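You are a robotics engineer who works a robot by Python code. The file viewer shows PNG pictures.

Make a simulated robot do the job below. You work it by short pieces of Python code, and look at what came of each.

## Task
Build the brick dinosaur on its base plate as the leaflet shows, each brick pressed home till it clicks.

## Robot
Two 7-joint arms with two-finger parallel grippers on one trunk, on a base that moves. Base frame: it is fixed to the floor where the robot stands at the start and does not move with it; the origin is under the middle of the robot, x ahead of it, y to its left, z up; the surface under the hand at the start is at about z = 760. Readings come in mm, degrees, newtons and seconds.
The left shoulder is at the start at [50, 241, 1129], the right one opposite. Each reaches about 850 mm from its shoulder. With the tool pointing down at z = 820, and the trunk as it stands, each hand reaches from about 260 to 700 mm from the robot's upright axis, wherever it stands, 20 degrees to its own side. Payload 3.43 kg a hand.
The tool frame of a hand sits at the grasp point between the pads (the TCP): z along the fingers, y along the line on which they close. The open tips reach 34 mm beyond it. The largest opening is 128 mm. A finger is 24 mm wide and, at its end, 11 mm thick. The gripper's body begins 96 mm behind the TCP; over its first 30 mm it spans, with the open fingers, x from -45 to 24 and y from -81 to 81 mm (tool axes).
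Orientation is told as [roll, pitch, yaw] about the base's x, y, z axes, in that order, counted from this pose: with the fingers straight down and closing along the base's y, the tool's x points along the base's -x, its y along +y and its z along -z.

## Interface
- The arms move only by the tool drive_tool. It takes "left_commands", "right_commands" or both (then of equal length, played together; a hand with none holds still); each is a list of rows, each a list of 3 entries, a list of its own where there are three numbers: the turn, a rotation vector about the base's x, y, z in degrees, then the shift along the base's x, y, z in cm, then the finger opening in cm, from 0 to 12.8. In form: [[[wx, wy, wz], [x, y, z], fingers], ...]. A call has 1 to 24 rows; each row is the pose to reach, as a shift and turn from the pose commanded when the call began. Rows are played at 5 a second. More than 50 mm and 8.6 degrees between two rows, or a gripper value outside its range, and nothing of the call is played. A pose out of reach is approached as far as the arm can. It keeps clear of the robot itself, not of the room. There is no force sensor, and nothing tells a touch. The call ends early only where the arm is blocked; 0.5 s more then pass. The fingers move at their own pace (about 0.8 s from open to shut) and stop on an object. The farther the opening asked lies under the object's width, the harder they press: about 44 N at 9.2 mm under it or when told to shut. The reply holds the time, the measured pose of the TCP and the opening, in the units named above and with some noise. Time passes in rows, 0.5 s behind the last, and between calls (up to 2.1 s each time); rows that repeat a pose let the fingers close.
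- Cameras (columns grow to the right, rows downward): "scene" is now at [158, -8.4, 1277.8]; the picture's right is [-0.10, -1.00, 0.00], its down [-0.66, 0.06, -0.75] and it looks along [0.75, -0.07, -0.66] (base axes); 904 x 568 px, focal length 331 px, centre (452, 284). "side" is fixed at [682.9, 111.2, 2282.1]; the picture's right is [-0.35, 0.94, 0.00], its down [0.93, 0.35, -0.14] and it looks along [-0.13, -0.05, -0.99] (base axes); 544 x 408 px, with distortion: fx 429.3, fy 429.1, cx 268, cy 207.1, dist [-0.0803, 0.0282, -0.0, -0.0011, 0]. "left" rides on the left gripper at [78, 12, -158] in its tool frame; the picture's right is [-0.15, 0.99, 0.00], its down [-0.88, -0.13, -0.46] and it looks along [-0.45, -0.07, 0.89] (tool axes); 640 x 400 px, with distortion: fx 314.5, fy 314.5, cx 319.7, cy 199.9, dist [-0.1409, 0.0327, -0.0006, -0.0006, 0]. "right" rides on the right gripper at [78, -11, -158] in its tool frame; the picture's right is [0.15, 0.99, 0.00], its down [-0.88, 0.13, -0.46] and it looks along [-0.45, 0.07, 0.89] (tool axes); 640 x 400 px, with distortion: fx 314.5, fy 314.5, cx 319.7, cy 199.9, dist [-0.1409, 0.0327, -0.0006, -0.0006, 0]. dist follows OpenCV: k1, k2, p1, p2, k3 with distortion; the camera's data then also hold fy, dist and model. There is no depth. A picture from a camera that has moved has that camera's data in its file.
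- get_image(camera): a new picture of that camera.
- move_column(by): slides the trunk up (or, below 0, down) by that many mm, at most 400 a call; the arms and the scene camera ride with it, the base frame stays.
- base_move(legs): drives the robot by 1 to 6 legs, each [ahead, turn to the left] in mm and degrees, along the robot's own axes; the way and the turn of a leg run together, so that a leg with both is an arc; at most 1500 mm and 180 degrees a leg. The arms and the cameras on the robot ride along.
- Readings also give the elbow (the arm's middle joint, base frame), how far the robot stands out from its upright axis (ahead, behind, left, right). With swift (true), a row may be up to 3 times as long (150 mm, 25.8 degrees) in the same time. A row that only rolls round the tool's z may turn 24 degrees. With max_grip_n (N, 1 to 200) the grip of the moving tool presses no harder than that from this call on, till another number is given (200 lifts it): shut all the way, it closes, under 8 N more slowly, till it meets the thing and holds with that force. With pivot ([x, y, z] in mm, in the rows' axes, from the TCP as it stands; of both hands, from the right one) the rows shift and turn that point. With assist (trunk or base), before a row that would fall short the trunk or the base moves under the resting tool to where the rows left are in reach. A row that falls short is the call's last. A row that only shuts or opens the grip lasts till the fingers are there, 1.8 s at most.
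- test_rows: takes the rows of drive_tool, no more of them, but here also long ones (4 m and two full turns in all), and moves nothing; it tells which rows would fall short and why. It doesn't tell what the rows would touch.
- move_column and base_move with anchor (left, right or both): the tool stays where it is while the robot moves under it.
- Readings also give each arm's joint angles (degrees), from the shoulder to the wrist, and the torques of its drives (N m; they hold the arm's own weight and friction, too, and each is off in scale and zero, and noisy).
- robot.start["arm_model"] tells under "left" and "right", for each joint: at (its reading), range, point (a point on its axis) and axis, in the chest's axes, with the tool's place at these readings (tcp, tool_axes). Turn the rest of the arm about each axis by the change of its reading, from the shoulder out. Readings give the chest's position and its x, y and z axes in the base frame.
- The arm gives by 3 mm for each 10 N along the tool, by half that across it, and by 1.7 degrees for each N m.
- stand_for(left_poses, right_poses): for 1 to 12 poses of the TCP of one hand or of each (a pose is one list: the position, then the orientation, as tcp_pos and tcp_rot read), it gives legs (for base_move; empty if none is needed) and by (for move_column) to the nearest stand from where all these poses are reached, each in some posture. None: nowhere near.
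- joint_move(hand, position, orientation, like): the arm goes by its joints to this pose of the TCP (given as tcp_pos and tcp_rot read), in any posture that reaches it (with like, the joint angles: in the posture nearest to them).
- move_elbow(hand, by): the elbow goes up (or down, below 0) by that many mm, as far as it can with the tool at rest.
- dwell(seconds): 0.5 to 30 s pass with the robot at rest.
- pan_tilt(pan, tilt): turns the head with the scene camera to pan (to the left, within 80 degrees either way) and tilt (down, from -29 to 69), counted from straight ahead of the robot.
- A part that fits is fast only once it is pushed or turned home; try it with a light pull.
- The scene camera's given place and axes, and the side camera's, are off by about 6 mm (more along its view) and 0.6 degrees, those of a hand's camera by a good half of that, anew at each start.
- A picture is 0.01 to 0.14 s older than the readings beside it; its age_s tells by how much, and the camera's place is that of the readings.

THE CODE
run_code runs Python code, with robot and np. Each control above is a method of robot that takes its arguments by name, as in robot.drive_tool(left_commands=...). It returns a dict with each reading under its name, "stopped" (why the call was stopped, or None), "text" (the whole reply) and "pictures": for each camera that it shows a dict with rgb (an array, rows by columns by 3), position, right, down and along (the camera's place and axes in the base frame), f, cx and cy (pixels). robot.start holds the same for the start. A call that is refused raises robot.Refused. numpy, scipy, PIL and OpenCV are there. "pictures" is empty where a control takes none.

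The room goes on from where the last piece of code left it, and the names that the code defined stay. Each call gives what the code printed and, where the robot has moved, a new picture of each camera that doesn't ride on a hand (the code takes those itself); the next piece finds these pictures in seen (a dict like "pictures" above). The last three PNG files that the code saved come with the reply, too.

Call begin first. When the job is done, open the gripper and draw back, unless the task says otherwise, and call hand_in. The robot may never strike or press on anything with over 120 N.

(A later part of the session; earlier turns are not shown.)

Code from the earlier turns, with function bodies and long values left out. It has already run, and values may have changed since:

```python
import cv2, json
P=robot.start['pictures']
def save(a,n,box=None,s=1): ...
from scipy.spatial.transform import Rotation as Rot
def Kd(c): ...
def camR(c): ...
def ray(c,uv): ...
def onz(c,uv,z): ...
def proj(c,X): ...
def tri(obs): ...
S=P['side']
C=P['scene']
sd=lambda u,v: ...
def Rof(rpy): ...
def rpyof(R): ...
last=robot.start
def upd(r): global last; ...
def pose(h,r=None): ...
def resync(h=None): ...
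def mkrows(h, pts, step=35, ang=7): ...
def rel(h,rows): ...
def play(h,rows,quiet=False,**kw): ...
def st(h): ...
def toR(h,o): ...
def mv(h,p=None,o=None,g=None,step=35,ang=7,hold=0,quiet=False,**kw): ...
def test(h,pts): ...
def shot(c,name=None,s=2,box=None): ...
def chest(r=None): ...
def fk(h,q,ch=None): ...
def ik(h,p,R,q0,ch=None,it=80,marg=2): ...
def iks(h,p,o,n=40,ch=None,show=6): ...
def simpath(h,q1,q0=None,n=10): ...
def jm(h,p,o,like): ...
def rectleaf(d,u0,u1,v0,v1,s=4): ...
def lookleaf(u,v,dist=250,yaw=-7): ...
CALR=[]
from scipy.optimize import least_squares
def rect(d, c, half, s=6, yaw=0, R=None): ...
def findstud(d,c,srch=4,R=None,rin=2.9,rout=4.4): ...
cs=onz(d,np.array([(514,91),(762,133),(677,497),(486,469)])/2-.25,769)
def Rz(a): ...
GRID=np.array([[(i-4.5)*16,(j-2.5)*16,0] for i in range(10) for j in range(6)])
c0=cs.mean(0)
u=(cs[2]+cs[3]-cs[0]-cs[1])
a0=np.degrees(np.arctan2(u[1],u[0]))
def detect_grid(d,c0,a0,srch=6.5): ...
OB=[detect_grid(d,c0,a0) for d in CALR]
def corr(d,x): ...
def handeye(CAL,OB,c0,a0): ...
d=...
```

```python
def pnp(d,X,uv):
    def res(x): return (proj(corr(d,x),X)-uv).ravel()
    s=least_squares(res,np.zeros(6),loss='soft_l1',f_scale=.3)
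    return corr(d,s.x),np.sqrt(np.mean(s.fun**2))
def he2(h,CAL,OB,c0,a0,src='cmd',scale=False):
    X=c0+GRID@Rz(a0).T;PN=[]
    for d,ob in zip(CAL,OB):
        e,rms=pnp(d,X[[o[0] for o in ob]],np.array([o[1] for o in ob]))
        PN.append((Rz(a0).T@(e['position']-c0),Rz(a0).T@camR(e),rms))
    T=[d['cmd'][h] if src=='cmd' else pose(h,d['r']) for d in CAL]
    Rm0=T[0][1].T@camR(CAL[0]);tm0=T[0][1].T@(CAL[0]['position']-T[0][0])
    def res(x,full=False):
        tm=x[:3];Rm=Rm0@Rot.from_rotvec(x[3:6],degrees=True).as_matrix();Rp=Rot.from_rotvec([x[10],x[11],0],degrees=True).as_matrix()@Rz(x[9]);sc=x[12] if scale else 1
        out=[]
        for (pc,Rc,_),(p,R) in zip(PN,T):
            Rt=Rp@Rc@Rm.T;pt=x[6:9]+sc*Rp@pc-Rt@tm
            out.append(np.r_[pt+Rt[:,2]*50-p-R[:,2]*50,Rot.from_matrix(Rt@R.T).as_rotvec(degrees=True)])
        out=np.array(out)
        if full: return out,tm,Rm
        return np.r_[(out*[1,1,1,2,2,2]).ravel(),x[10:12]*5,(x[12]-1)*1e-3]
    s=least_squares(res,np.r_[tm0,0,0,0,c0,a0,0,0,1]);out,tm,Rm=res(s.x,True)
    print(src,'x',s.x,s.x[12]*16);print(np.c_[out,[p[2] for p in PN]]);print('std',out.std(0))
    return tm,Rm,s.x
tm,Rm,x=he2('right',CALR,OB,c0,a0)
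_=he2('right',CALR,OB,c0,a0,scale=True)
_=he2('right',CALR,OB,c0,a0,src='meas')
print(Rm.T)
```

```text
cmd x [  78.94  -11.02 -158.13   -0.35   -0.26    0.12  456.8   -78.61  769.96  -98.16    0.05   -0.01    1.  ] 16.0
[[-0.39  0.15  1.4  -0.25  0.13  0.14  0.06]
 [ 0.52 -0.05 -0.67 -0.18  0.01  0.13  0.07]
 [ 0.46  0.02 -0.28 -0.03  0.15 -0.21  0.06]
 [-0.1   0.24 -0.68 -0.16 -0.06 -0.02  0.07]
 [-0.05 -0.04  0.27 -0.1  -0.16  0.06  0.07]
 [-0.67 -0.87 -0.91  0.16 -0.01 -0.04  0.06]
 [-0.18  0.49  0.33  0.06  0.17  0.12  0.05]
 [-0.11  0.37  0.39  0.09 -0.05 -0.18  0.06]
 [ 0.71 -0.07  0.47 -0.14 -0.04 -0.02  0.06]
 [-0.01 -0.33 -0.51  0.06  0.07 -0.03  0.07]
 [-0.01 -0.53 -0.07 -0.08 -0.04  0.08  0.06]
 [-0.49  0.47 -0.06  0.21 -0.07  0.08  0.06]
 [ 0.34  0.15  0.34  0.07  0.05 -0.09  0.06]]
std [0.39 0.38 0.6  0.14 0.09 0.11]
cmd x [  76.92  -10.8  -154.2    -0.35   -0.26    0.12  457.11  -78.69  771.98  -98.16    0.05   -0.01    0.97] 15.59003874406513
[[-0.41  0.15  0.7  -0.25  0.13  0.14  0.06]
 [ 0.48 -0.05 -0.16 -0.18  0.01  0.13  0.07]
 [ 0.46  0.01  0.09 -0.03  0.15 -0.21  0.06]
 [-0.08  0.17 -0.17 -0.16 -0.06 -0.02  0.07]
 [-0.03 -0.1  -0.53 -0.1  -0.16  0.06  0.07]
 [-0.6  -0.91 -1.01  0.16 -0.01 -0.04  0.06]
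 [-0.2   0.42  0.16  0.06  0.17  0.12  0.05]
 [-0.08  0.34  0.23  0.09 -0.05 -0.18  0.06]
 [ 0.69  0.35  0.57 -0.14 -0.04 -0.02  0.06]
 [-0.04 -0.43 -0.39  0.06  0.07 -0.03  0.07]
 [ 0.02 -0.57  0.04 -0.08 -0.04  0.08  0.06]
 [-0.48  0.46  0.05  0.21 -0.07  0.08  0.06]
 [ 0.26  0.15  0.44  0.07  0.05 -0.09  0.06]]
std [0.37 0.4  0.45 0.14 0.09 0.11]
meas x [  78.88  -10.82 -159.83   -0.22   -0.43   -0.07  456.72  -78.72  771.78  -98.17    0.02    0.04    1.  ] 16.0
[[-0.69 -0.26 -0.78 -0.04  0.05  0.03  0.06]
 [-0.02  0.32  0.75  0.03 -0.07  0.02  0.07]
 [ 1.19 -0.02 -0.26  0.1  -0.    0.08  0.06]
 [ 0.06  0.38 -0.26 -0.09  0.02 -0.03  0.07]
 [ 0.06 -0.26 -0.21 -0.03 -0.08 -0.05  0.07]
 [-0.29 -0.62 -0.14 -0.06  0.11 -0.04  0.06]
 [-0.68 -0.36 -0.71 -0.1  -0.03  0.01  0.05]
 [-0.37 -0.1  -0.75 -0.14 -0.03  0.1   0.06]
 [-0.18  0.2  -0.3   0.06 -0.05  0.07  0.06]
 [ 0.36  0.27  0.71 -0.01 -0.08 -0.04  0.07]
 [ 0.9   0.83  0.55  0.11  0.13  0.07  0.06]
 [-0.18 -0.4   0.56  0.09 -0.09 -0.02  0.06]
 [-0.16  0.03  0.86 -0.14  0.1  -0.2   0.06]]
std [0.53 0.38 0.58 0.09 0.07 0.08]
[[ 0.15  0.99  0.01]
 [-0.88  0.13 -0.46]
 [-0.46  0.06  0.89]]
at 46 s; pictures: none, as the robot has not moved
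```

```python
mv('right',(450,-80,950),(0,0,-30),quiet=True)
for p,o in [((430,-170,950),(0,0,-97)),((450,30,950),(0,0,-97)),((350,-80,950),(0,0,-97)),((530,-80,950),(0,0,-97)),((460,-80,1050),(0,0,-97))]:
    mv('right',p,o,hold=3); CALR.append(shot('right')); OB.append(detect_grid(CALR[-1],c0,a0))
print([len(o) for o in OB])
_=he2('right',CALR,OB,c0,a0,scale=True)
tm,Rm,x=he2('right',CALR,OB,c0,a0)
save(CALR[-3]['rgb'],'a.png',s=2); save(CALR[-1]['rgb'],'b.png',s=2)
```

```text
right t 50.8 [ 429.  -171.1  950.6] [  0.2  -0.1 -96.7] err [-1.  -1.1  0.6] grip 128.0 q [ 96.3  42.6 -88.4 108.6 -84.   94.1 -16.9]
right t 52.7 [450.9  29.6 951.6] [  0.2  -0.1 -96.7] err [ 0.9 -0.4  1.6] grip 128.0 q [ 96.    6.4 -88.9  82.2 -84.6  92.7  -7.3]
right t 54.4 [349.8 -79.8 951.1] [  0.2   0.  -96.7] err [-0.2  0.2  1.1] grip 128.0 q [ 97.6  30.  -87.9 119.  -81.6  92.    6. ]
right t 56.3 [529.7 -78.9 950.2] [  0.1  -0.1 -96.6] err [-0.3  1.1  0.2] grip 128.0 q [ 96.4  18.  -90.4  74.7 -84.7  93.2 -26.4]
right t 57.8 [ 460.8  -79.9 1049.7] [  0.2  -0.1 -96.7] err [ 0.8  0.1 -0.3] grip 128.0 q [105.8  22.6 -83.8  88.  -75.8 102.5 -15.5]
[60, 56, 57, 60, 60, 58, 60, 60, 60, 57, 60, 59, 58, 38, 58, 56, 57, 60]
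cmd x [  79.01  -11.68 -158.03   -0.39   -0.04   -0.07  456.73  -78.59  769.91  -97.94    0.04   -0.1     1.  ] 15.994209728641104
[[-0.5   0.11  1.32 -0.37  0.07  0.09  0.06]
 [ 0.48 -0.1  -0.73 -0.3  -0.04  0.08  0.07]
 [ 0.31 -0.01 -0.35 -0.08  0.16 -0.27  0.06]
 [-0.3   0.28 -0.74 -0.13 -0.05 -0.07  0.07]
 [-0.33  0.01  0.19 -0.07 -0.15  0.01  0.07]
 [-0.89 -0.77 -1.    0.28 -0.   -0.07  0.06]
 [-0.44  0.47  0.27  0.    0.19  0.07  0.05]
 [-0.41  0.43  0.3   0.13  0.05 -0.18  0.06]
 [ 0.57  0.07  0.41 -0.05 -0.08 -0.07  0.06]
 [-0.17 -0.14 -0.58  0.16 -0.03 -0.09  0.07]
 [-0.23 -0.49 -0.14 -0.05 -0.03  0.03  0.06]
 [-0.61  0.42 -0.13  0.12 -0.09  0.03  0.06]
 [ 0.34  0.16  0.27 -0.05 -0.09 -0.15  0.06]
 [-0.29  0.26  0.44 -0.41 -0.06  0.04  0.06]
 [ 1.21 -0.73 -0.29 -0.21 -0.13  0.14  0.11]
 [ 0.29 -0.28  0.14  0.09 -0.17  0.13  0.07]
 [-0.46  1.45  0.52  0.04 -0.32  0.2   0.07]
 [ 1.45 -1.12  0.1   0.28 -0.1   0.17  0.11]]
std [0.61 0.56 0.54 0.19 0.12 0.12]
cmd x [  79.03  -11.68 -158.09   -0.39   -0.04   -0.07  456.73  -78.59  769.88  -97.94    0.04   -0.1     1.  ] 16.0
[[-0.5   0.11  1.31 -0.37  0.07  0.09  0.06]
 [ 0.48 -0.1  -0.75 -0.3  -0.04  0.08  0.07]
 [ 0.31 -0.01 -0.36 -0.08  0.16 -0.27  0.06]
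 [-0.3   0.28 -0.76 -0.13 -0.05 -0.07  0.07]
 [-0.33  0.01  0.19 -0.07 -0.15  0.01  0.07]
 [-0.89 -0.77 -1.01  0.28 -0.   -0.07  0.06]
 [-0.44  0.47  0.26  0.    0.19  0.07  0.05]
 [-0.41  0.43  0.29  0.13  0.05 -0.18  0.06]
 [ 0.57  0.06  0.39 -0.05 -0.08 -0.07  0.06]
 [-0.17 -0.15 -0.59  0.16 -0.03 -0.09  0.07]
 [-0.23 -0.49 -0.15 -0.05 -0.03  0.03  0.06]
 [-0.61  0.42 -0.15  0.12 -0.09  0.03  0.06]
 [ 0.34  0.16  0.26 -0.05 -0.09 -0.15  0.06]
 [-0.3   0.22  0.47 -0.41 -0.06  0.04  0.06]
 [ 1.2  -0.69 -0.26 -0.21 -0.13  0.14  0.11]
 [ 0.25 -0.28  0.16  0.09 -0.17  0.13  0.07]
 [-0.44  1.45  0.55  0.04 -0.32  0.2   0.07]
 [ 1.45 -1.12  0.16  0.28 -0.1   0.17  0.11]]
std [0.61 0.55 0.55 0.19 0.12 0.12]
at 58 s; pictures: scene, side, a.png, b.png
```

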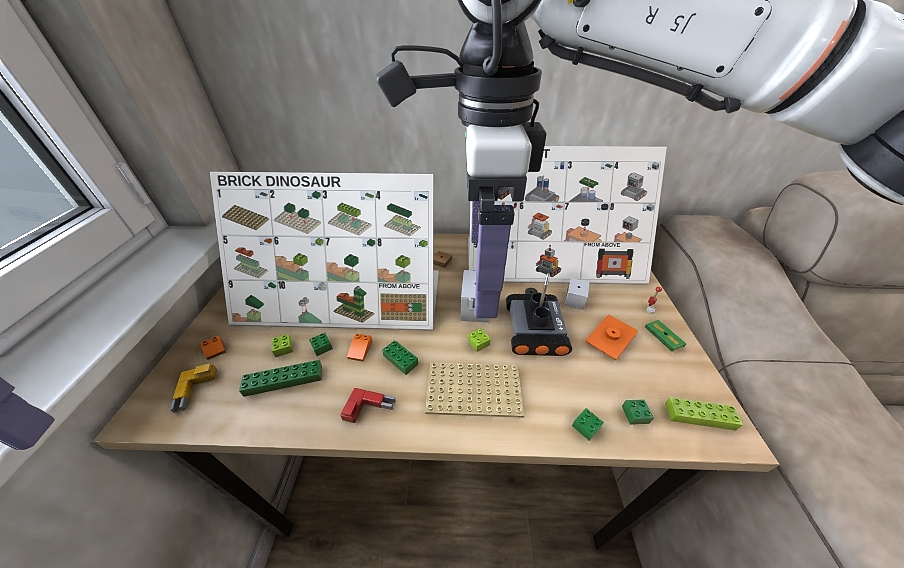

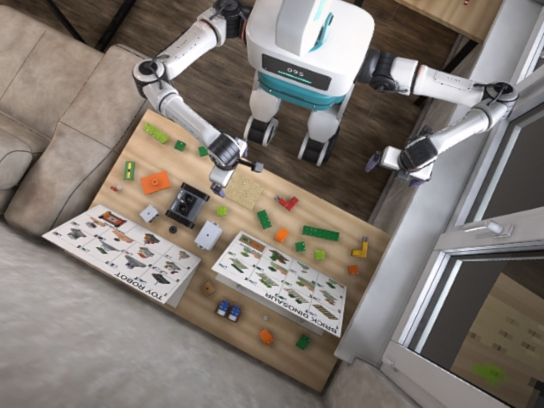

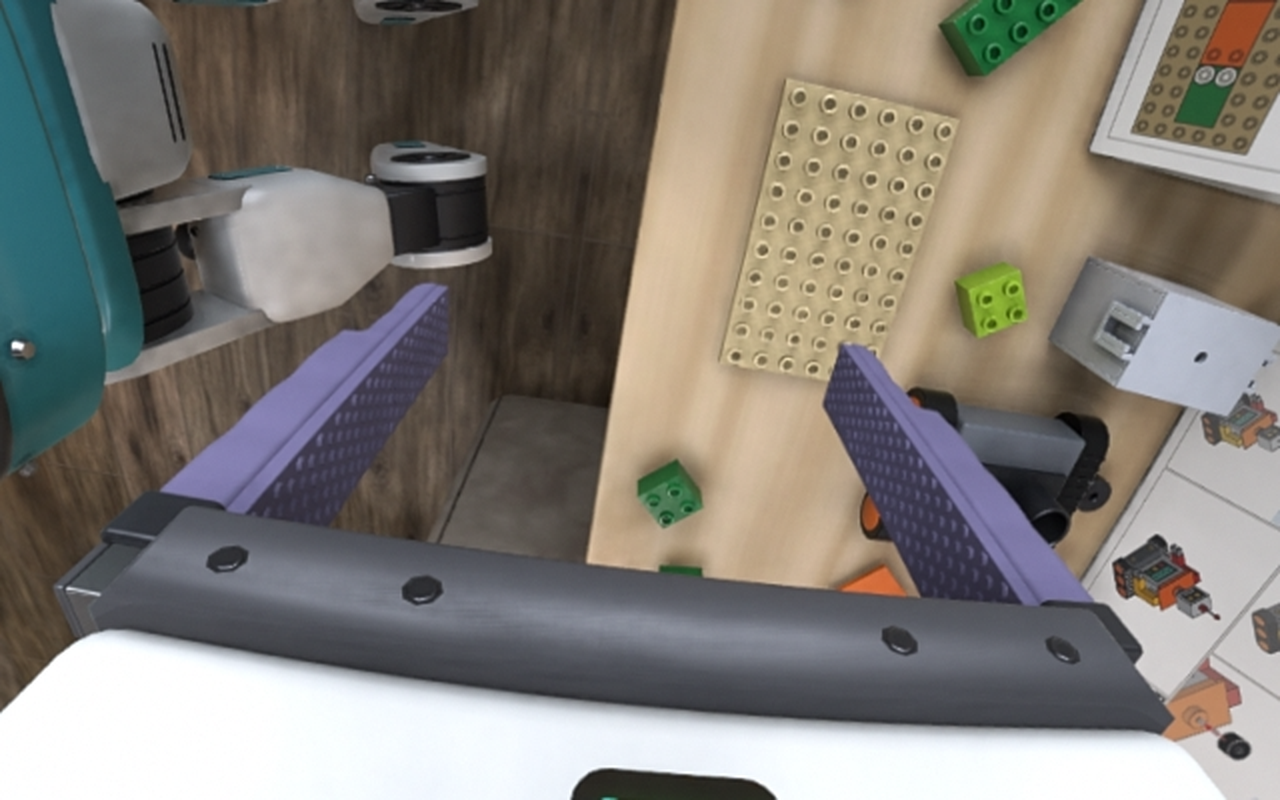

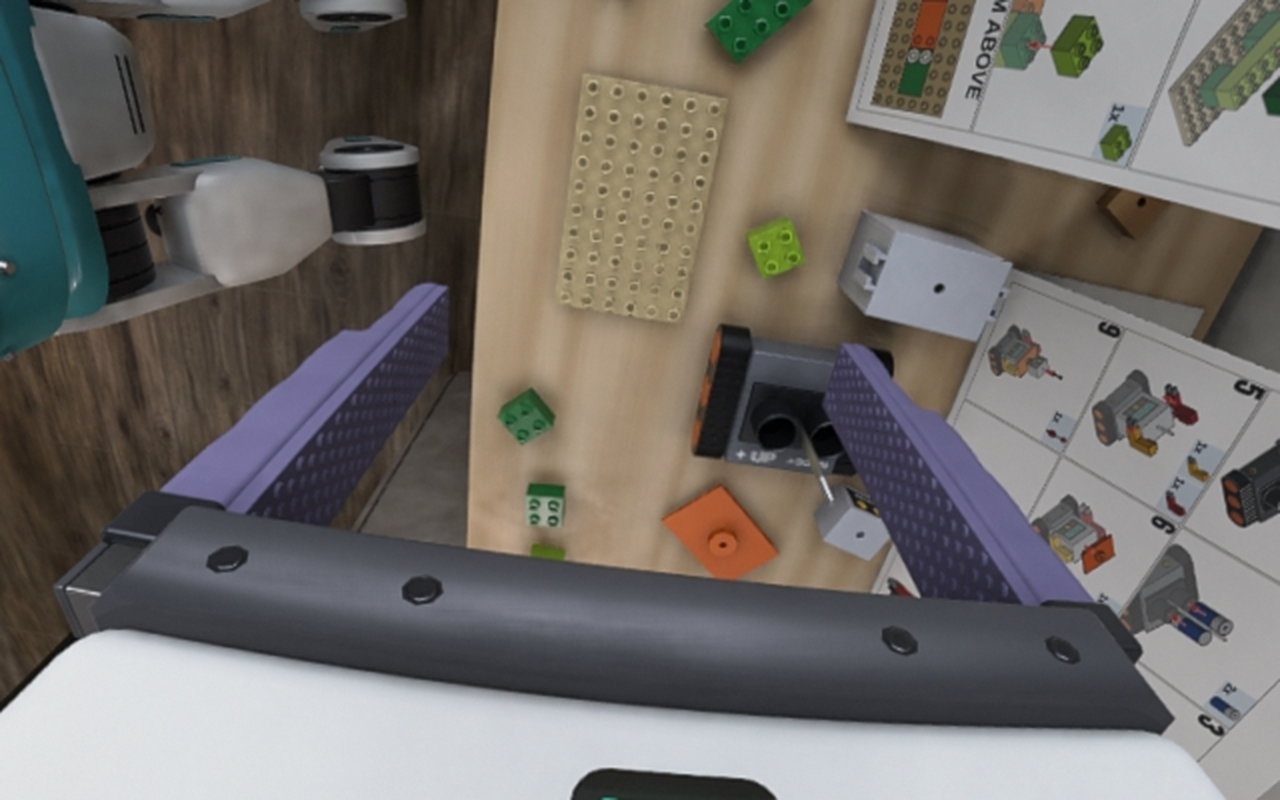

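```python
MOUNT={'right':(tm,Rm)}
PLATE=dict(c=np.array([456.7,-78.6,769.9]),a=-98.1)
def cal(d,h=None,w=.4):
    # camera pose from the commanded pose blended with the reported one
    h=h or d['cam'];tm,Rm=MOUNT[h];p,R=d['cmd'][h];e=dict(d)
    e['position']=p+R@tm;Q=R@Rm;e['right'],e['down'],e['along']=Q.T;return e
mv('right',(400,-300,1000),(0,0,-170),quiet=True)
R=Rz(125)@Rof((0,-25,0))
test('right',[((300,-380,1000),(0,0,125)),((280,-330,950),R)])
mv('right',(300,-380,1000),(0,0,125))
mv('right',(280,-330,950),R); dA=shot('right','a.png')
print(last['text'])
```

```text
every row is in reach
right t 63.0 [ 299.4 -379.5 1000.2] [ -0.2   0.  125.3] err [-0.6  0.5  0.2] grip 128.0 q [105.7  90.  -84.1 128.5 -76.2 106.5  95.4]
right t 64.3 [ 281.7 -329.1  949.2] [  0.2 -25.2 124.8] err [ 1.7  0.9 -0.8] grip 128.0 q [ 96.   89.4 -91.  120.6 -62.1  95.6  88.7]
t: 64.3
left_tcp_pos: [301.0, 367.0, 1052.3]
left_tcp_rot: [0.0, 0.0, 0.0]
left_grip_width: 128.0
left_joint angles: [3.6, 104.2, 21.4, 124.8, -63.6, 101.4, -140.3]
left_joint torques: [4.65, 8.72, 4.06, -2.85, 0.03, 0.09, 0.05]
left_elbow: [61.9, 538.8, 1221.1]
right_tcp_pos: [281.7, -329.1, 949.2]
right_tcp_rot: [0.2, -25.2, 124.8]
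right_grip_width: 128.0
right_joint angles: [96.0, 89.4, -91.0, 120.6, -62.1, 95.6, 88.7]
right_joint torques: [3.91, -2.52, 5.7, -0.34, 0.38, -0.03, -0.01]
right_elbow: [73.0, -552.9, 1137.2]
right joints allow a turn about the tool's z of: [80.0, -260.0]
trunk travel left (down, up): [-309.0, 92.0]
robot x, y, heading: [2.2, 0.2, -0.0]
stands out: [396.0, 280.0, 610.0, 612.0]
chest position: [0.2, 0.1, 1135.6]
chest axes: [[1.0, 0.0, -0.0001], [0.0, 1.0, 0.0], [0.0001, 0.0, 1.0]]
head pan, tilt: [-5.5, 41.4]
at 64 s; pictures: scene, side, a.png
```

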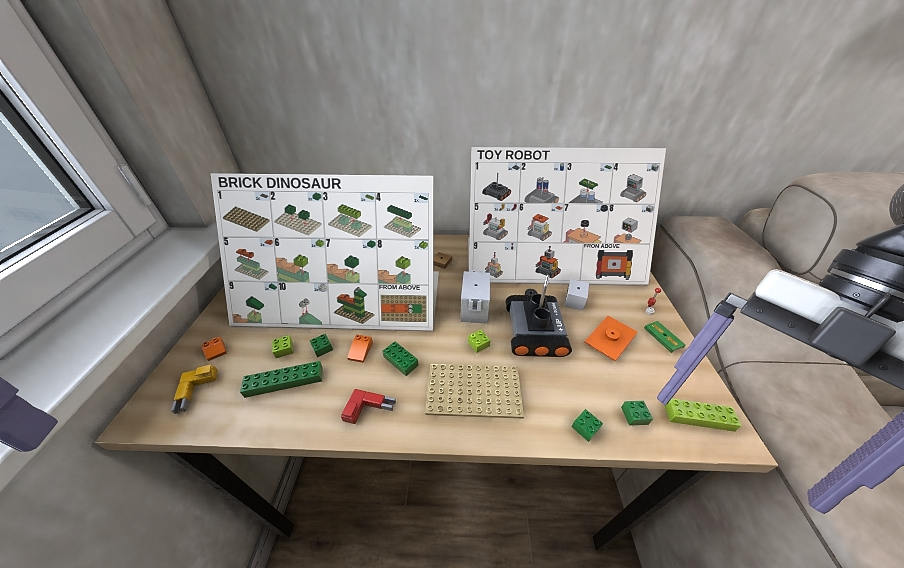

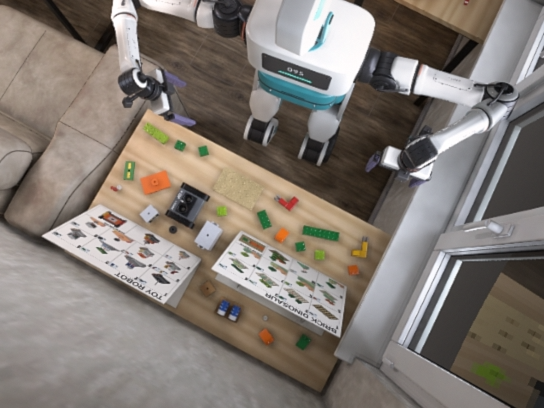

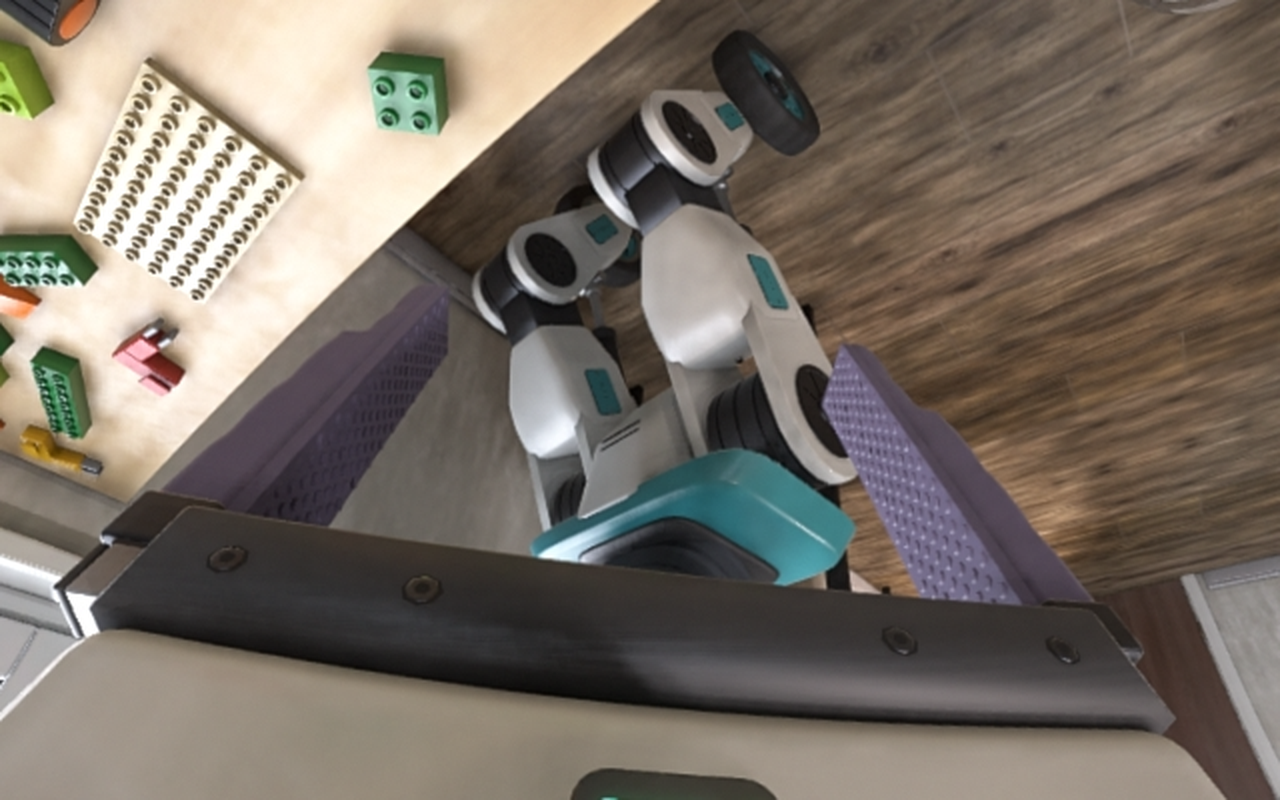

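```python
h2=lambda u,v,s=2:(np.array([u,v])+.5)/s-.5
A,B,Cc=cal(CALR[-3]),cal(CALR[-1]),cal(dA)
for n,a,b,c in [('vent',(183,140),(143,132),(637,422)),('teal',(135,350),(103,300),(735,452)),('thigh',(255,195),(205,185),(668,362)),('thighpatch',(250,174),(205,162),None),('kneefront',(487,200),(420,190),(600,185))]:
    ob=[(A,h2(*a)),(B,h2(*b))]+([(Cc,h2(*c))] if c else [])
    print(n,tri(ob))
print(onz(A,[h2(678,5),h2(590,560)],760))
for n,uv in dict(b1=(542,715),b2=(968,942),r1=(385,832),sill1=(1020,1020),sill2=(1275,490)).items(): print(n,onz(S,sd(*uv),760),onz(S,sd(*uv),900))
print(tri([(S,sd(1020,1020)),(C,(214,226))]))
```

```text
vent (array([ 32.82, -29.93, 680.06]), [np.float64(0.33397696214785705), np.float64(0.31189581270273836), np.float64(0.11314676331695374)])
teal (array([  23.65, -151.39,  765.31]), [np.float64(0.15186609447260344), np.float64(0.1503019073162123), np.float64(0.026096842549357915)])
thigh (array([ 44.25, -80.22, 630.44]), [np.float64(2.8195349816368154), np.float64(1.4847521765989178), np.float64(2.064920084106187)])
thighpatch (array([ 22.71, -65.82, 591.14]), [np.float64(0.1042449168071954), np.float64(0.08703530833006083)])
kneefront (array([ 194.37, -110.36,  488.2 ]), [np.float64(2.9949054047769232), np.float64(6.283773544153753), np.float64(8.940853402546784)])
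[[ 363.94   38.44  760.  ]
 [ 318.78 -312.19  760.  ]]
b1 [[785.87 -48.38 760.  ]] [[776.4  -33.71 900.  ]]
b2 [[839.57 367.95 760.  ]] [[825.16 344.33 900.  ]]
r1 [[ 928.79 -140.36  760.  ]] [[ 906.17 -117.22  900.  ]]
sill1 [[886.51 432.73 760.  ]] [[867.78 403.15 900.  ]]
sill2 [[372.21 495.39 760.  ]] [[400.79 460.05 900.  ]]
(array([855.  , 431.7 , 885.77]), [np.float64(9.249081033853747), np.float64(15.395872458403085)])
at 64 s; pictures: none, as the robot has not moved
```

```python
L0=P['left']
RM=Rz(-7.3)
room=lambda X:np.array(X)@RM
for z in (860,890,920):
    print(z,'edge L',room(onz(L0,[h2(655,150,1.5),h2(668,20,1.5)],z))[:,1],'edge S',room(onz(S,[sd(1020,1020),sd(1275,490)],z))[:,1],'edge C',room(onz(C,[(214,226),(0,398)],z))[:,1])
    print('   junction L',room(onz(L0,[h2(800,330,1.5),h2(880,10,1.5)],z))[:,1],'S',room(onz(S,[(380,368),(440,240)],z))[:,1],'C',room(onz(C,[(165,228),(0,322)],z))[:,1])
save(S['rgb'],'a.png',(340,0,544,408),3)
q1=ik('left',np.array([380,280,1020.]),Rof([0,0,0]),[120,55,-115,110,-70,95,-130]);print(q1)
simpath('left',q1)
```

```text
860 edge L [531.92 531.7 ] edge S [519.21 516.22] edge C [600.45 639.65]
   junction L [697.01 689.18] S [669.67 668.13] C [711.06 787.02]
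890 edge L [520.93 520.73] edge S [512.42 509.49] edge C [558.18 594.56]
   junction L [671.96 664.79] S [659.7  658.19] C [660.84 731.35]
920 edge L [509.93 509.75] edge S [505.62 502.76] edge C [515.91 549.47]
   junction L [646.9 640.4] S [649.73 648.26] C [610.63 675.68]
[ 127.3    61.97 -110.53  116.97  -69.2    93.92 -127.41]
[ 300.  367. 1052.] z [ 0. -0. -1.] elbow [  64.  540. 1220.] wrist [ 300.  367. 1288.]
[ 301.  370. 1041.] z [ 0.01 -0.09 -1.  ] elbow [  54.  546. 1195.] wrist [ 298.  391. 1276.]
[ 306.  365. 1029.] z [ 0.02 -0.17 -0.99] elbow [  54.  550. 1171.] wrist [ 301.  405. 1262.]
[ 314.  352. 1019.] z [ 0.02 -0.24 -0.97] elbow [  63.  551. 1149.] wrist [ 310.  409. 1248.]
[ 324.  334. 1011.] z [ 0.01 -0.3  -0.96] elbow [  80.  550. 1134.] wrist [ 322.  404. 1237.]
[ 335.  313. 1007.] z [-0.01 -0.32 -0.95] elbow [ 103.  547. 1127.] wrist [ 337.  389. 1230.]
[ 346.  293. 1005.] z [-0.02 -0.32 -0.95] elbow [ 127.  542. 1130.] wrist [ 351.  367. 1229.]
[ 355.  277. 1005.] z [-0.04 -0.28 -0.96] elbow [ 151.  535. 1142.] wrist [ 363.  342. 1232.]
[ 363.  268. 1007.] z [-0.04 -0.21 -0.98] elbow [ 170.  527. 1164.] wrist [ 372.  317. 1238.]
[ 372.  268. 1012.] z [-0.03 -0.11 -0.99] elbow [ 181.  517. 1194.] wrist [ 378.  295. 1246.]
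[ 380.  280. 1020.] z [ 0. -0. -1.] elbow [ 184.  506. 1228.] wrist [ 380.  280. 1256.]
at 64 s; pictures: a.png
```

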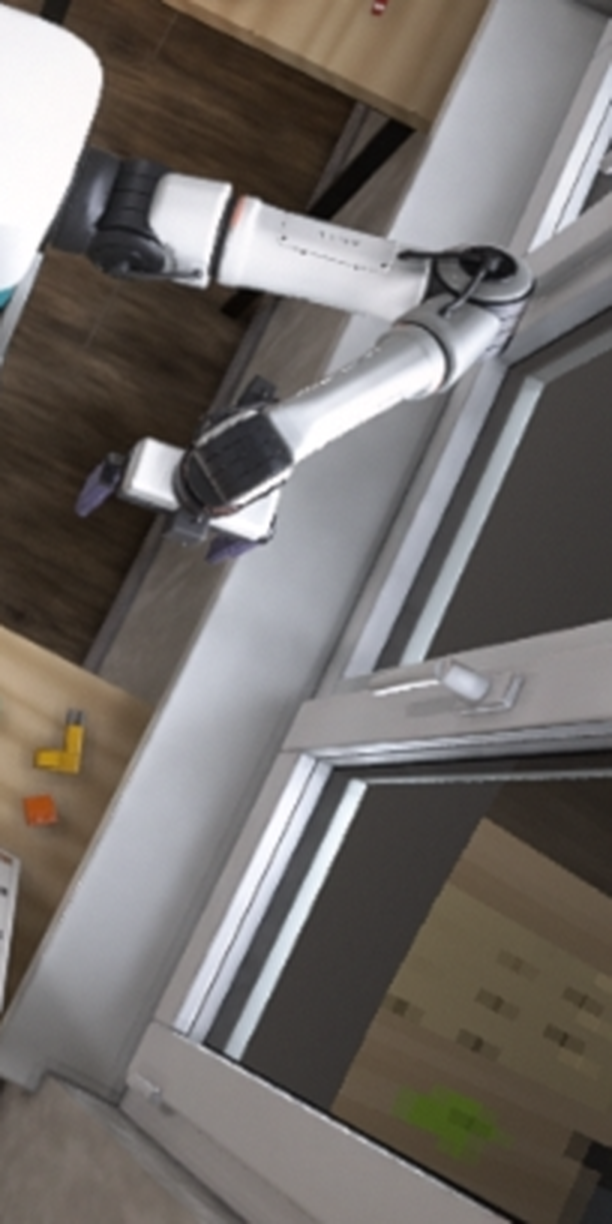

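```python
mv('right',(300,-380,1000),(0,0,125),quiet=True)
mv('right',(330,-300,1000),(0,0,-170),quiet=True)
mv('right',(330,-280,1000),(0,0,-60))
def base(legs,**kw):
    r=upd(robot.base_move(legs=legs,**kw)); resync()
    print(r['stopped'],r['robot x, y, heading'],r['chest position'],r['stands out']); return r
base([[0,-27]])
cp,cR=chest(); print(cR)
hd=last['robot x, y, heading'][2]
pl=Rz(hd)@np.array([400,200,0.])+[cp[0],cp[1],1020]
q1=ik('left',pl,Rof([0,0,hd]),[120,55,-115,110,-70,95,-130]);print(pl,q1)
simpath('left',q1)
```

```text
right t 71.6 [ 329.6 -280.1  999.7] [  0.   -0.2 -59.7] err [-0.4 -0.1 -0.3] grip 128.0 q [ 94.9  69.6 -74.8 129.3 -76.  104.1 -58.6]
None [-3.9, -0.2, -27.1] [0.3, 0.7, 1142.3] [407.0, 280.0, 611.0, 589.0]
[[ 0.89  0.46  0.  ]
 [-0.46  0.89  0.  ]
 [ 0.   -0.    1.  ]]
[ 447.49   -3.48 1020.  ] [ 123.28   47.26 -108.56  113.06  -67.16   87.77 -118.27]
[ 434.  191. 1053.] z [-0.  0. -1.] elbow [ 304.  453. 1222.] wrist [ 434.  190. 1289.]
[ 437.  186. 1040.] z [-0.04 -0.11 -0.99] elbow [ 301.  462. 1191.] wrist [ 447.  213. 1274.]
[ 439.  169. 1027.] z [-0.09 -0.22 -0.97] elbow [ 308.  462. 1161.] wrist [ 460.  221. 1256.]
[ 440.  143. 1017.] z [-0.14 -0.3  -0.94] elbow [ 323.  454. 1135.] wrist [ 472.  214. 1239.]
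[ 438.  110. 1011.] z [-0.19 -0.35 -0.92] elbow [ 344.  438. 1119.] wrist [ 482.  193. 1228.]
[ 434.   75. 1009.] z [-0.23 -0.36 -0.9 ] elbow [ 369.  416. 1114.] wrist [ 487.  161. 1222.]
[ 429.   43. 1009.] z [-0.25 -0.34 -0.91] elbow [ 393.  390. 1122.] wrist [ 487.  123. 1224.]
[ 424.   17. 1011.] z [-0.24 -0.28 -0.93] elbow [ 414.  364. 1142.] wrist [ 480.   84. 1230.]
[ 423.   -1. 1012.] z [-0.2  -0.2  -0.96] elbow [ 427.  338. 1174.] wrist [ 470.   47. 1238.]
[ 430.   -8. 1014.] z [-0.11 -0.11 -0.99] elbow [ 431.  315. 1214.] wrist [ 457.   17. 1247.]
[ 447.   -3. 1020.] z [ 0.  0. -1.] elbow [ 423.  296. 1260.] wrist [ 447.   -3. 1256.]
at 73 s; pictures: scene, side
```

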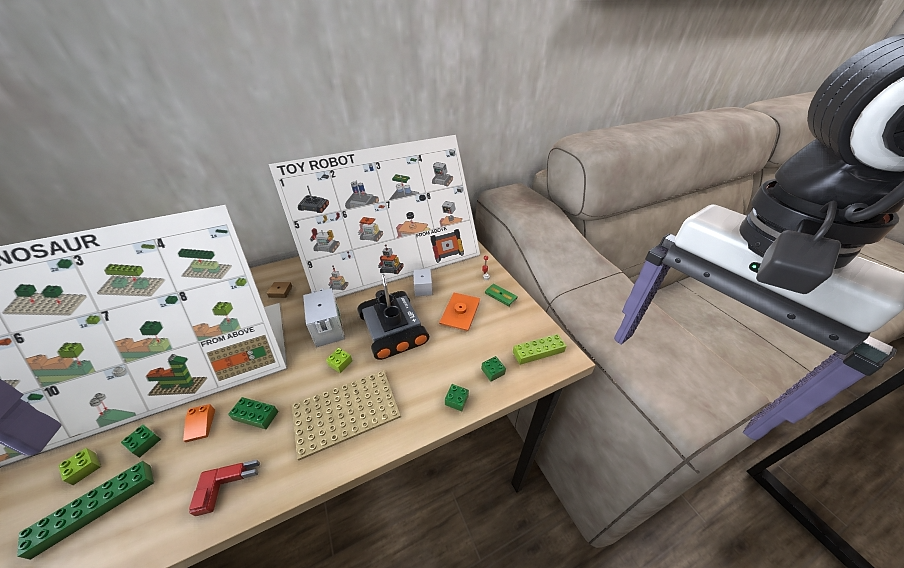

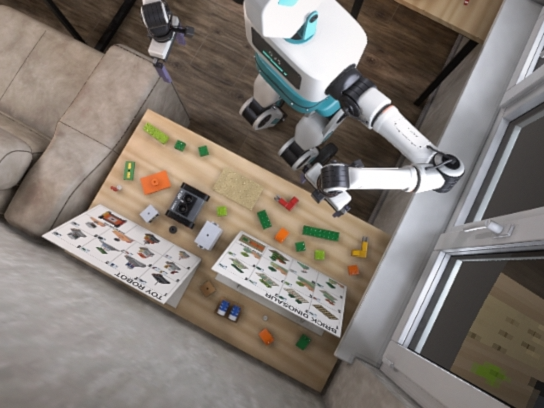

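```python
jm('left',pl,(0,0,hd),q1)
CALL=[]
for p,o in [((460,-80,930),(0,0,-30)),((460,-80,840),(0,0,-8)),((460,-80,840),(0,0,40)),((460,-80,830),(0,0,82)),((460,-80,900),(0,0,82)),((460,-80,850),(18,0,82)),((460,-80,850),(-18,0,82)),((460,-80,850),(0,18,82)),((460,-80,850),(0,0,130)),((460,-80,850),(0,0,172)),((460,-80,930),(0,0,82))]:
    mv('left',p,o,hold=3); CALL.append(shot('left'))
OBL=[detect_grid(d,PLATE['c'],PLATE['a']) for d in CALL];print([len(o) for o in OBL])
tml,Rml,x=he2('left',CALL,OBL,PLATE['c'],PLATE['a']);MOUNT['left']=(tml,Rml)
save(CALL[3]['rgb'],'a.png',s=2)
```

```text
left t 77.8 [ 448.    -3.7 1020.8] [ -0.1  -0.1 -27.3] err [ 0.51 -0.22  0.8 ] grip 128.0 q [ 119.9   48.2 -104.4  113.1  -68.7   90.1 -117.6]
left t 79.4 [458.8 -77.2 930.1] [  0.1   0.  -30.1] err [-1.2  2.8  0.1] grip 128.0 q [ 108.    34.6 -108.4  104.   -77.4   79.1 -117.2]
left t 80.8 [459.4 -78.9 839.8] [ 0.   0.  -8.1] err [-0.6  1.1 -0.2] grip 128.0 q [ 100.2   32.3 -115.   102.7  -85.5   69.3  -93.4]
left t 82.9 [460.1 -80.1 840.6] [ 0.  -0.1 40.1] err [ 0.1 -0.1  0.6] grip 128.0 q [ 101.1   31.6 -116.1  102.3  -84.7   68.4  -45.2]
left t 84.8 [460.7 -80.5 829.8] [ 0.  -0.2 81.8] err [ 0.7 -0.5 -0.2] grip 128.0 q [ 100.7   30.9 -117.8  101.6  -84.8   66.7   -3.6]
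left t 85.9 [460.7 -80.7 901.2] [ 0.  -0.1 81.8] err [ 0.7 -0.7  1.2] grip 128.0 q [ 108.1   32.8 -114.1  103.4  -77.9   73.3   -5.4]
left t 87.2 [460.  -81.5 850. ] [18.1  0.1 81.7] err [ 0.  -1.5  0. ] grip 128.0 q [  96.2   29.6 -111.8   84.9  -65.    78.3  -22.6]
left t 89.1 [461.8 -81.  851. ] [-17.9   0.1  82.1] err [ 1.8 -1.   1. ] grip 128.0 q [ 107.    28.4 -122.9  115.7 -105.3   66.6   19.6]
left t 90.6 [459.7 -80.1 849.5] [ 0.1 18.  81.9] err [-0.3 -0.1 -0.5] grip 128.0 q [ 101.    45.6 -116.9  110.9  -86.5   51.8   -9. ]
left t 92.9 [460.2 -80.6 849. ] [ -0.1  -0.1 129.9] err [ 0.2 -0.6 -1. ] grip 128.0 q [ 105.4   30.2 -120.6  102.5  -81.    65.5   43.8]
left t 94.8 [459.6 -78.7 848.9] [  0.   -0.1 172.1] err [-0.4  1.3 -1.1] grip 128.0 q [ 107.2   29.5 -122.8  102.5  -79.3   63.8   85.4]
left t 98.1 [458.5 -81.8 929.2] [ 0.  -0.1 81.9] err [-1.5 -1.8 -0.8] grip 128.0 q [ 111.1   33.1 -112.3  103.4  -74.8   76.5   -5.9]
[60, 58, 59, 60, 59, 60, 60, 60, 59, 60, 54]
cmd x [  76.08   12.49 -159.01   -0.43   -0.05   -0.17  456.53  -79.46  770.7   -98.22    0.05   -0.13    1.  ] 16.0
[[ 0.27  1.26 -0.33 -0.04  0.16 -0.06  0.08]
 [-0.2  -0.05  0.38 -0.01 -0.06 -0.08  0.07]
 [ 0.24 -0.65 -0.19 -0.06 -0.1   0.18  0.07]
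 [ 0.02  0.03 -0.45  0.21  0.03 -0.07  0.07]
 [ 1.07  0.33  0.26  0.12  0.37 -0.09  0.08]
 [-0.14 -1.33  1.03  0.09 -0.07 -0.21  0.07]
 [ 0.4  -0.44  0.39 -0.1  -0.03  0.12  0.07]
 [-0.56  0.61 -0.32 -0.24 -0.1   0.03  0.07]
 [-0.71  0.06 -0.41  0.12 -0.21 -0.04  0.06]
 [-0.77  0.08 -0.12  0.13 -0.05  0.19  0.07]
 [ 0.38  0.11 -0.24  0.01  0.39  0.    0.07]]
std [0.53 0.64 0.44 0.12 0.19 0.12]
at 98 s; pictures: scene, side, a.png
```

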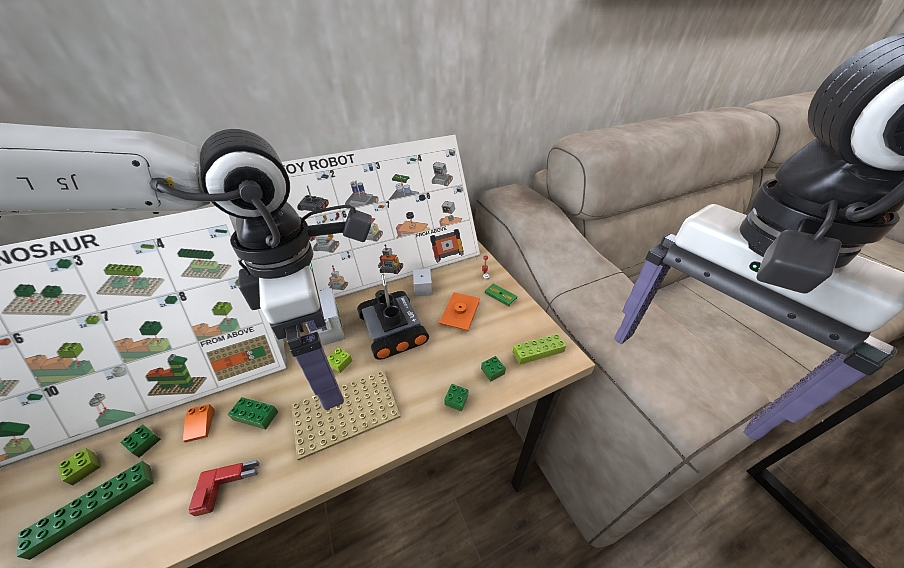

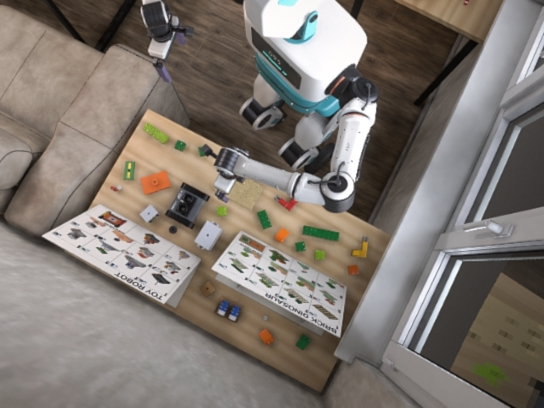

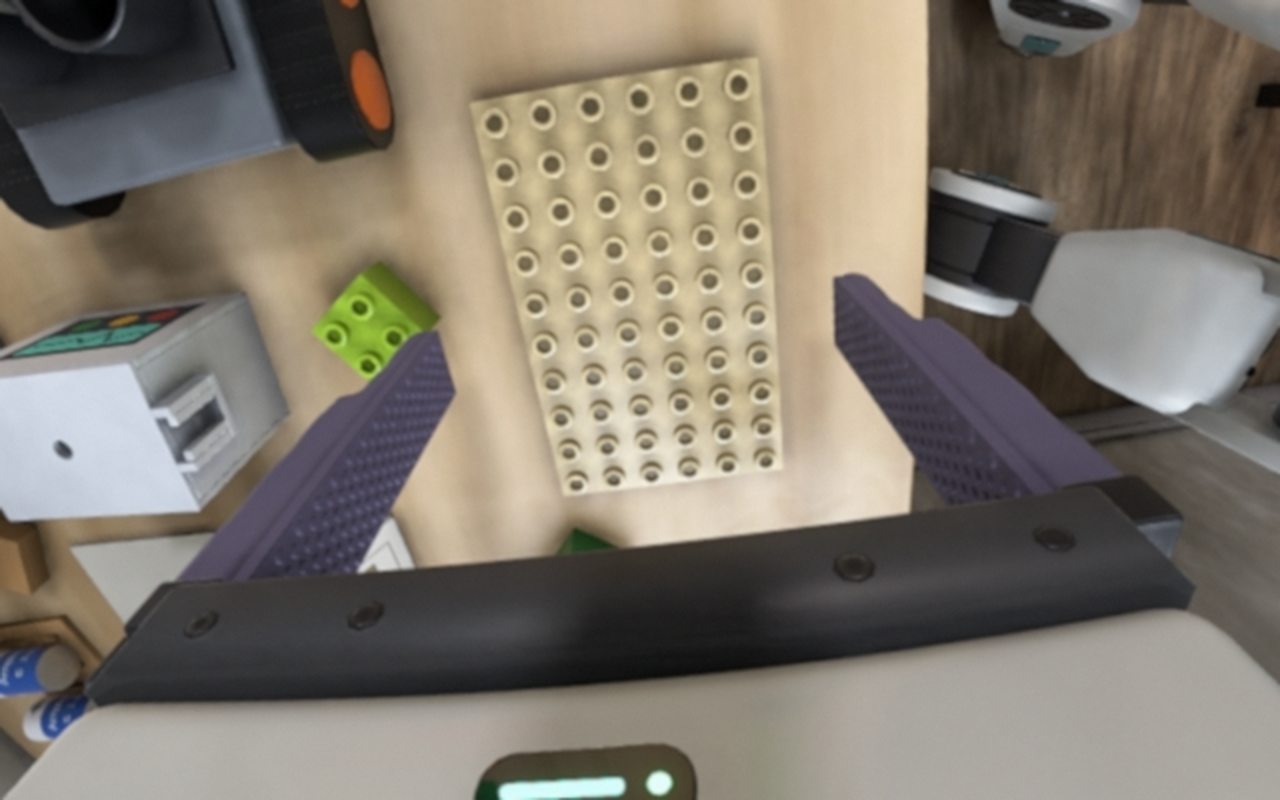

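```python
def toolcam(d,h=None):
    h=h or d['cam'];tm,Rm=MOUNT[h];e=dict(d);e['position']=tm;e['right'],e['down'],e['along']=Rm.T;return e
def ony(c,uv,y):
    v=ray(c,uv); p=np.array(c['position'],float); return p+v*((y-p[1])/v[:,1])[:,None]
tc=toolcam(CALR[3]);print(ony(tc,[h2(448,286),h2(447,355)],-64),ony(tc,[h2(841,345),h2(823,402)],64))
tc=toolcam(CALL[3]);print(ony(tc,[h2(440,333),h2(455,392)],-64),ony(tc,[h2(834,277),h2(835,340)],64))
mv('left',(380,0,1000),(0,0,0))
def col(by,**kw):
    r=upd(robot.move_column(by=by,**kw)); resync(); print(r['stopped'],r['chest position'],r['trunk travel left (down, up)'],r['stands out']); return r
col(last['trunk travel left (down, up)'][1]-2)
base([[0,20],[180,0]])
print(last['text'])
```

```text
[[ 12.59 -64.    31.88]
 [-11.6  -64.    32.25]] [[12.49 64.   30.46]
 [-8.87 64.   30.61]]
[[ 11.79 -64.    33.43]
 [ -9.02 -64.    30.83]] [[13.7  64.   28.07]
 [-7.52 64.   28.06]]
left t 100.9 [379.8   0.2 999.8] [-0.3  0.  -0.3] err [-0.2  0.2 -0.2] grip 128.0 q [ 117.4   48.7 -100.3  126.7  -69.4   87.8  -77. ]
None [0.6, -0.3, 1225.7] [-399.0, 2.0] [407.0, 280.0, 524.0, 589.0]
None [178.2, -22.6, -7.1] [178.4, -22.9, 1227.1] [407.0, 280.0, 523.0, 589.0]
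t: 105.4
left_tcp_pos: [533.4, 108.9, 1084.7]
left_tcp_rot: [-0.1, 0.1, 20.1]
left_grip_width: 128.0
left_joint angles: [117.7, 48.5, -100.4, 126.5, -69.1, 87.8, -76.9]
left_joint torques: [8.51, -1.68, 4.32, -3.05, 0.0, 0.11, 0.04]
left_elbow: [476.3, 405.7, 1323.4]
right_tcp_pos: [471.7, -339.9, 1085.2]
right_tcp_rot: [0.2, -0.2, -67.0]
right_grip_width: 128.0
right_joint angles: [94.6, 69.5, -73.9, 129.2, -75.7, 104.6, -58.3]
right_joint torques: [6.34, -0.95, 5.48, -1.24, 0.15, 0.01, -0.03]
right_elbow: [290.0, -566.0, 1245.8]
trunk travel left (down, up): [-397.0, 4.0]
robot x, y, heading: [178.2, -22.6, -7.1]
stands out: [407.0, 280.0, 523.0, 589.0]
chest position: [178.4, -22.9, 1227.1]
chest axes: [[0.9926, -0.1214, -0.0005], [0.1214, 0.9926, 0.0], [0.0005, -0.0001, 1.0]]
head pan, tilt: [-5.5, 41.5]
at 105 s; pictures: scene, side
```

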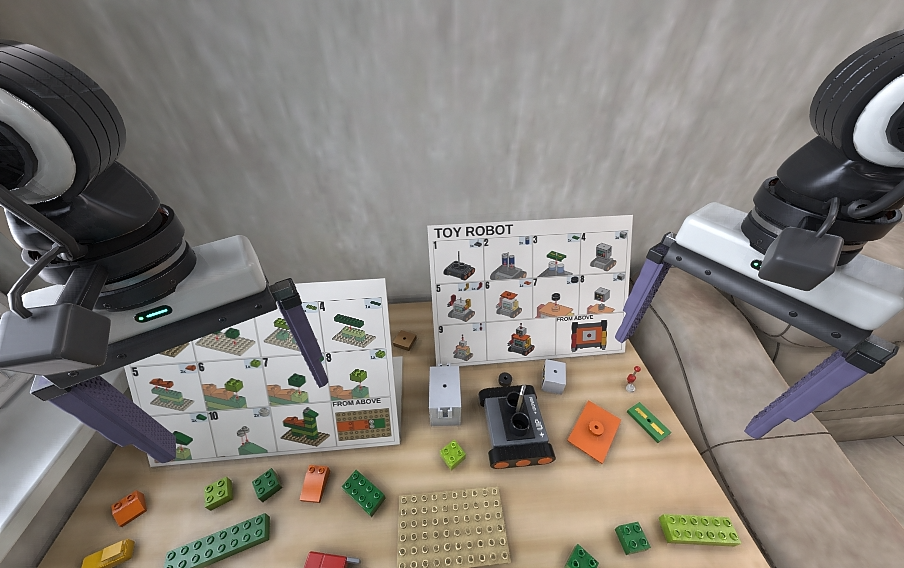

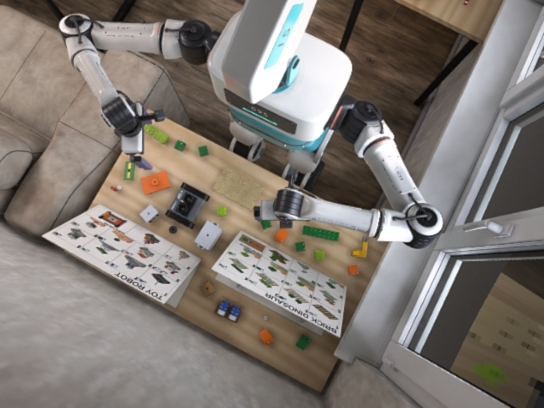

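```python
test('left',[((700,200,1130),(0,0,60)),((780,200,1120),(0,0,83))])
test('right',[((470,-330,1000),(0,0,-170)),((440,-360,960),(0,0,110)),((430,-340,900),Rz(110)@Rof((0,-25,0)))])
mv('left',(700,200,1130),(0,0,60),quiet=True);mv('left',(780,200,1120),(0,0,83),hold=2); dL1=shot('left','a.png')
mv('right',(470,-330,1000),(0,0,-170),quiet=True);mv('right',(440,-360,960),(0,0,110),quiet=True);mv('right',(430,-340,900),Rz(110)@Rof((0,-25,0))); dR1=shot('right','b.png')
```

```text
every row is in reach
right hand would fall short: row 2, 3 (row 2: joint 7 at its end (1 is at the shoulder); short by 14.0 mm and 66.0 degrees; another posture of the arm reaches the last pose; with assist the robot looks for a place from which the rows are in reach)
left t 108.3 [ 779.6  200.6 1120. ] [ 0.   0.  82.8] err [-0.4  0.6  0. ] grip 128.0 q [ 113.2   35.7 -107.5   63.5  -71.7   95.2  -64.3]
right t 116.6 [ 429.2 -338.6  902.2] [ -0.2 -24.9 110.2] err [-0.8  1.4  2.2] grip 128.0 q [ 63.4  82.8 -85.  121.8 -78.6  69.3  95.5]
at 117 s; pictures: scene, side, a.png, b.png
```

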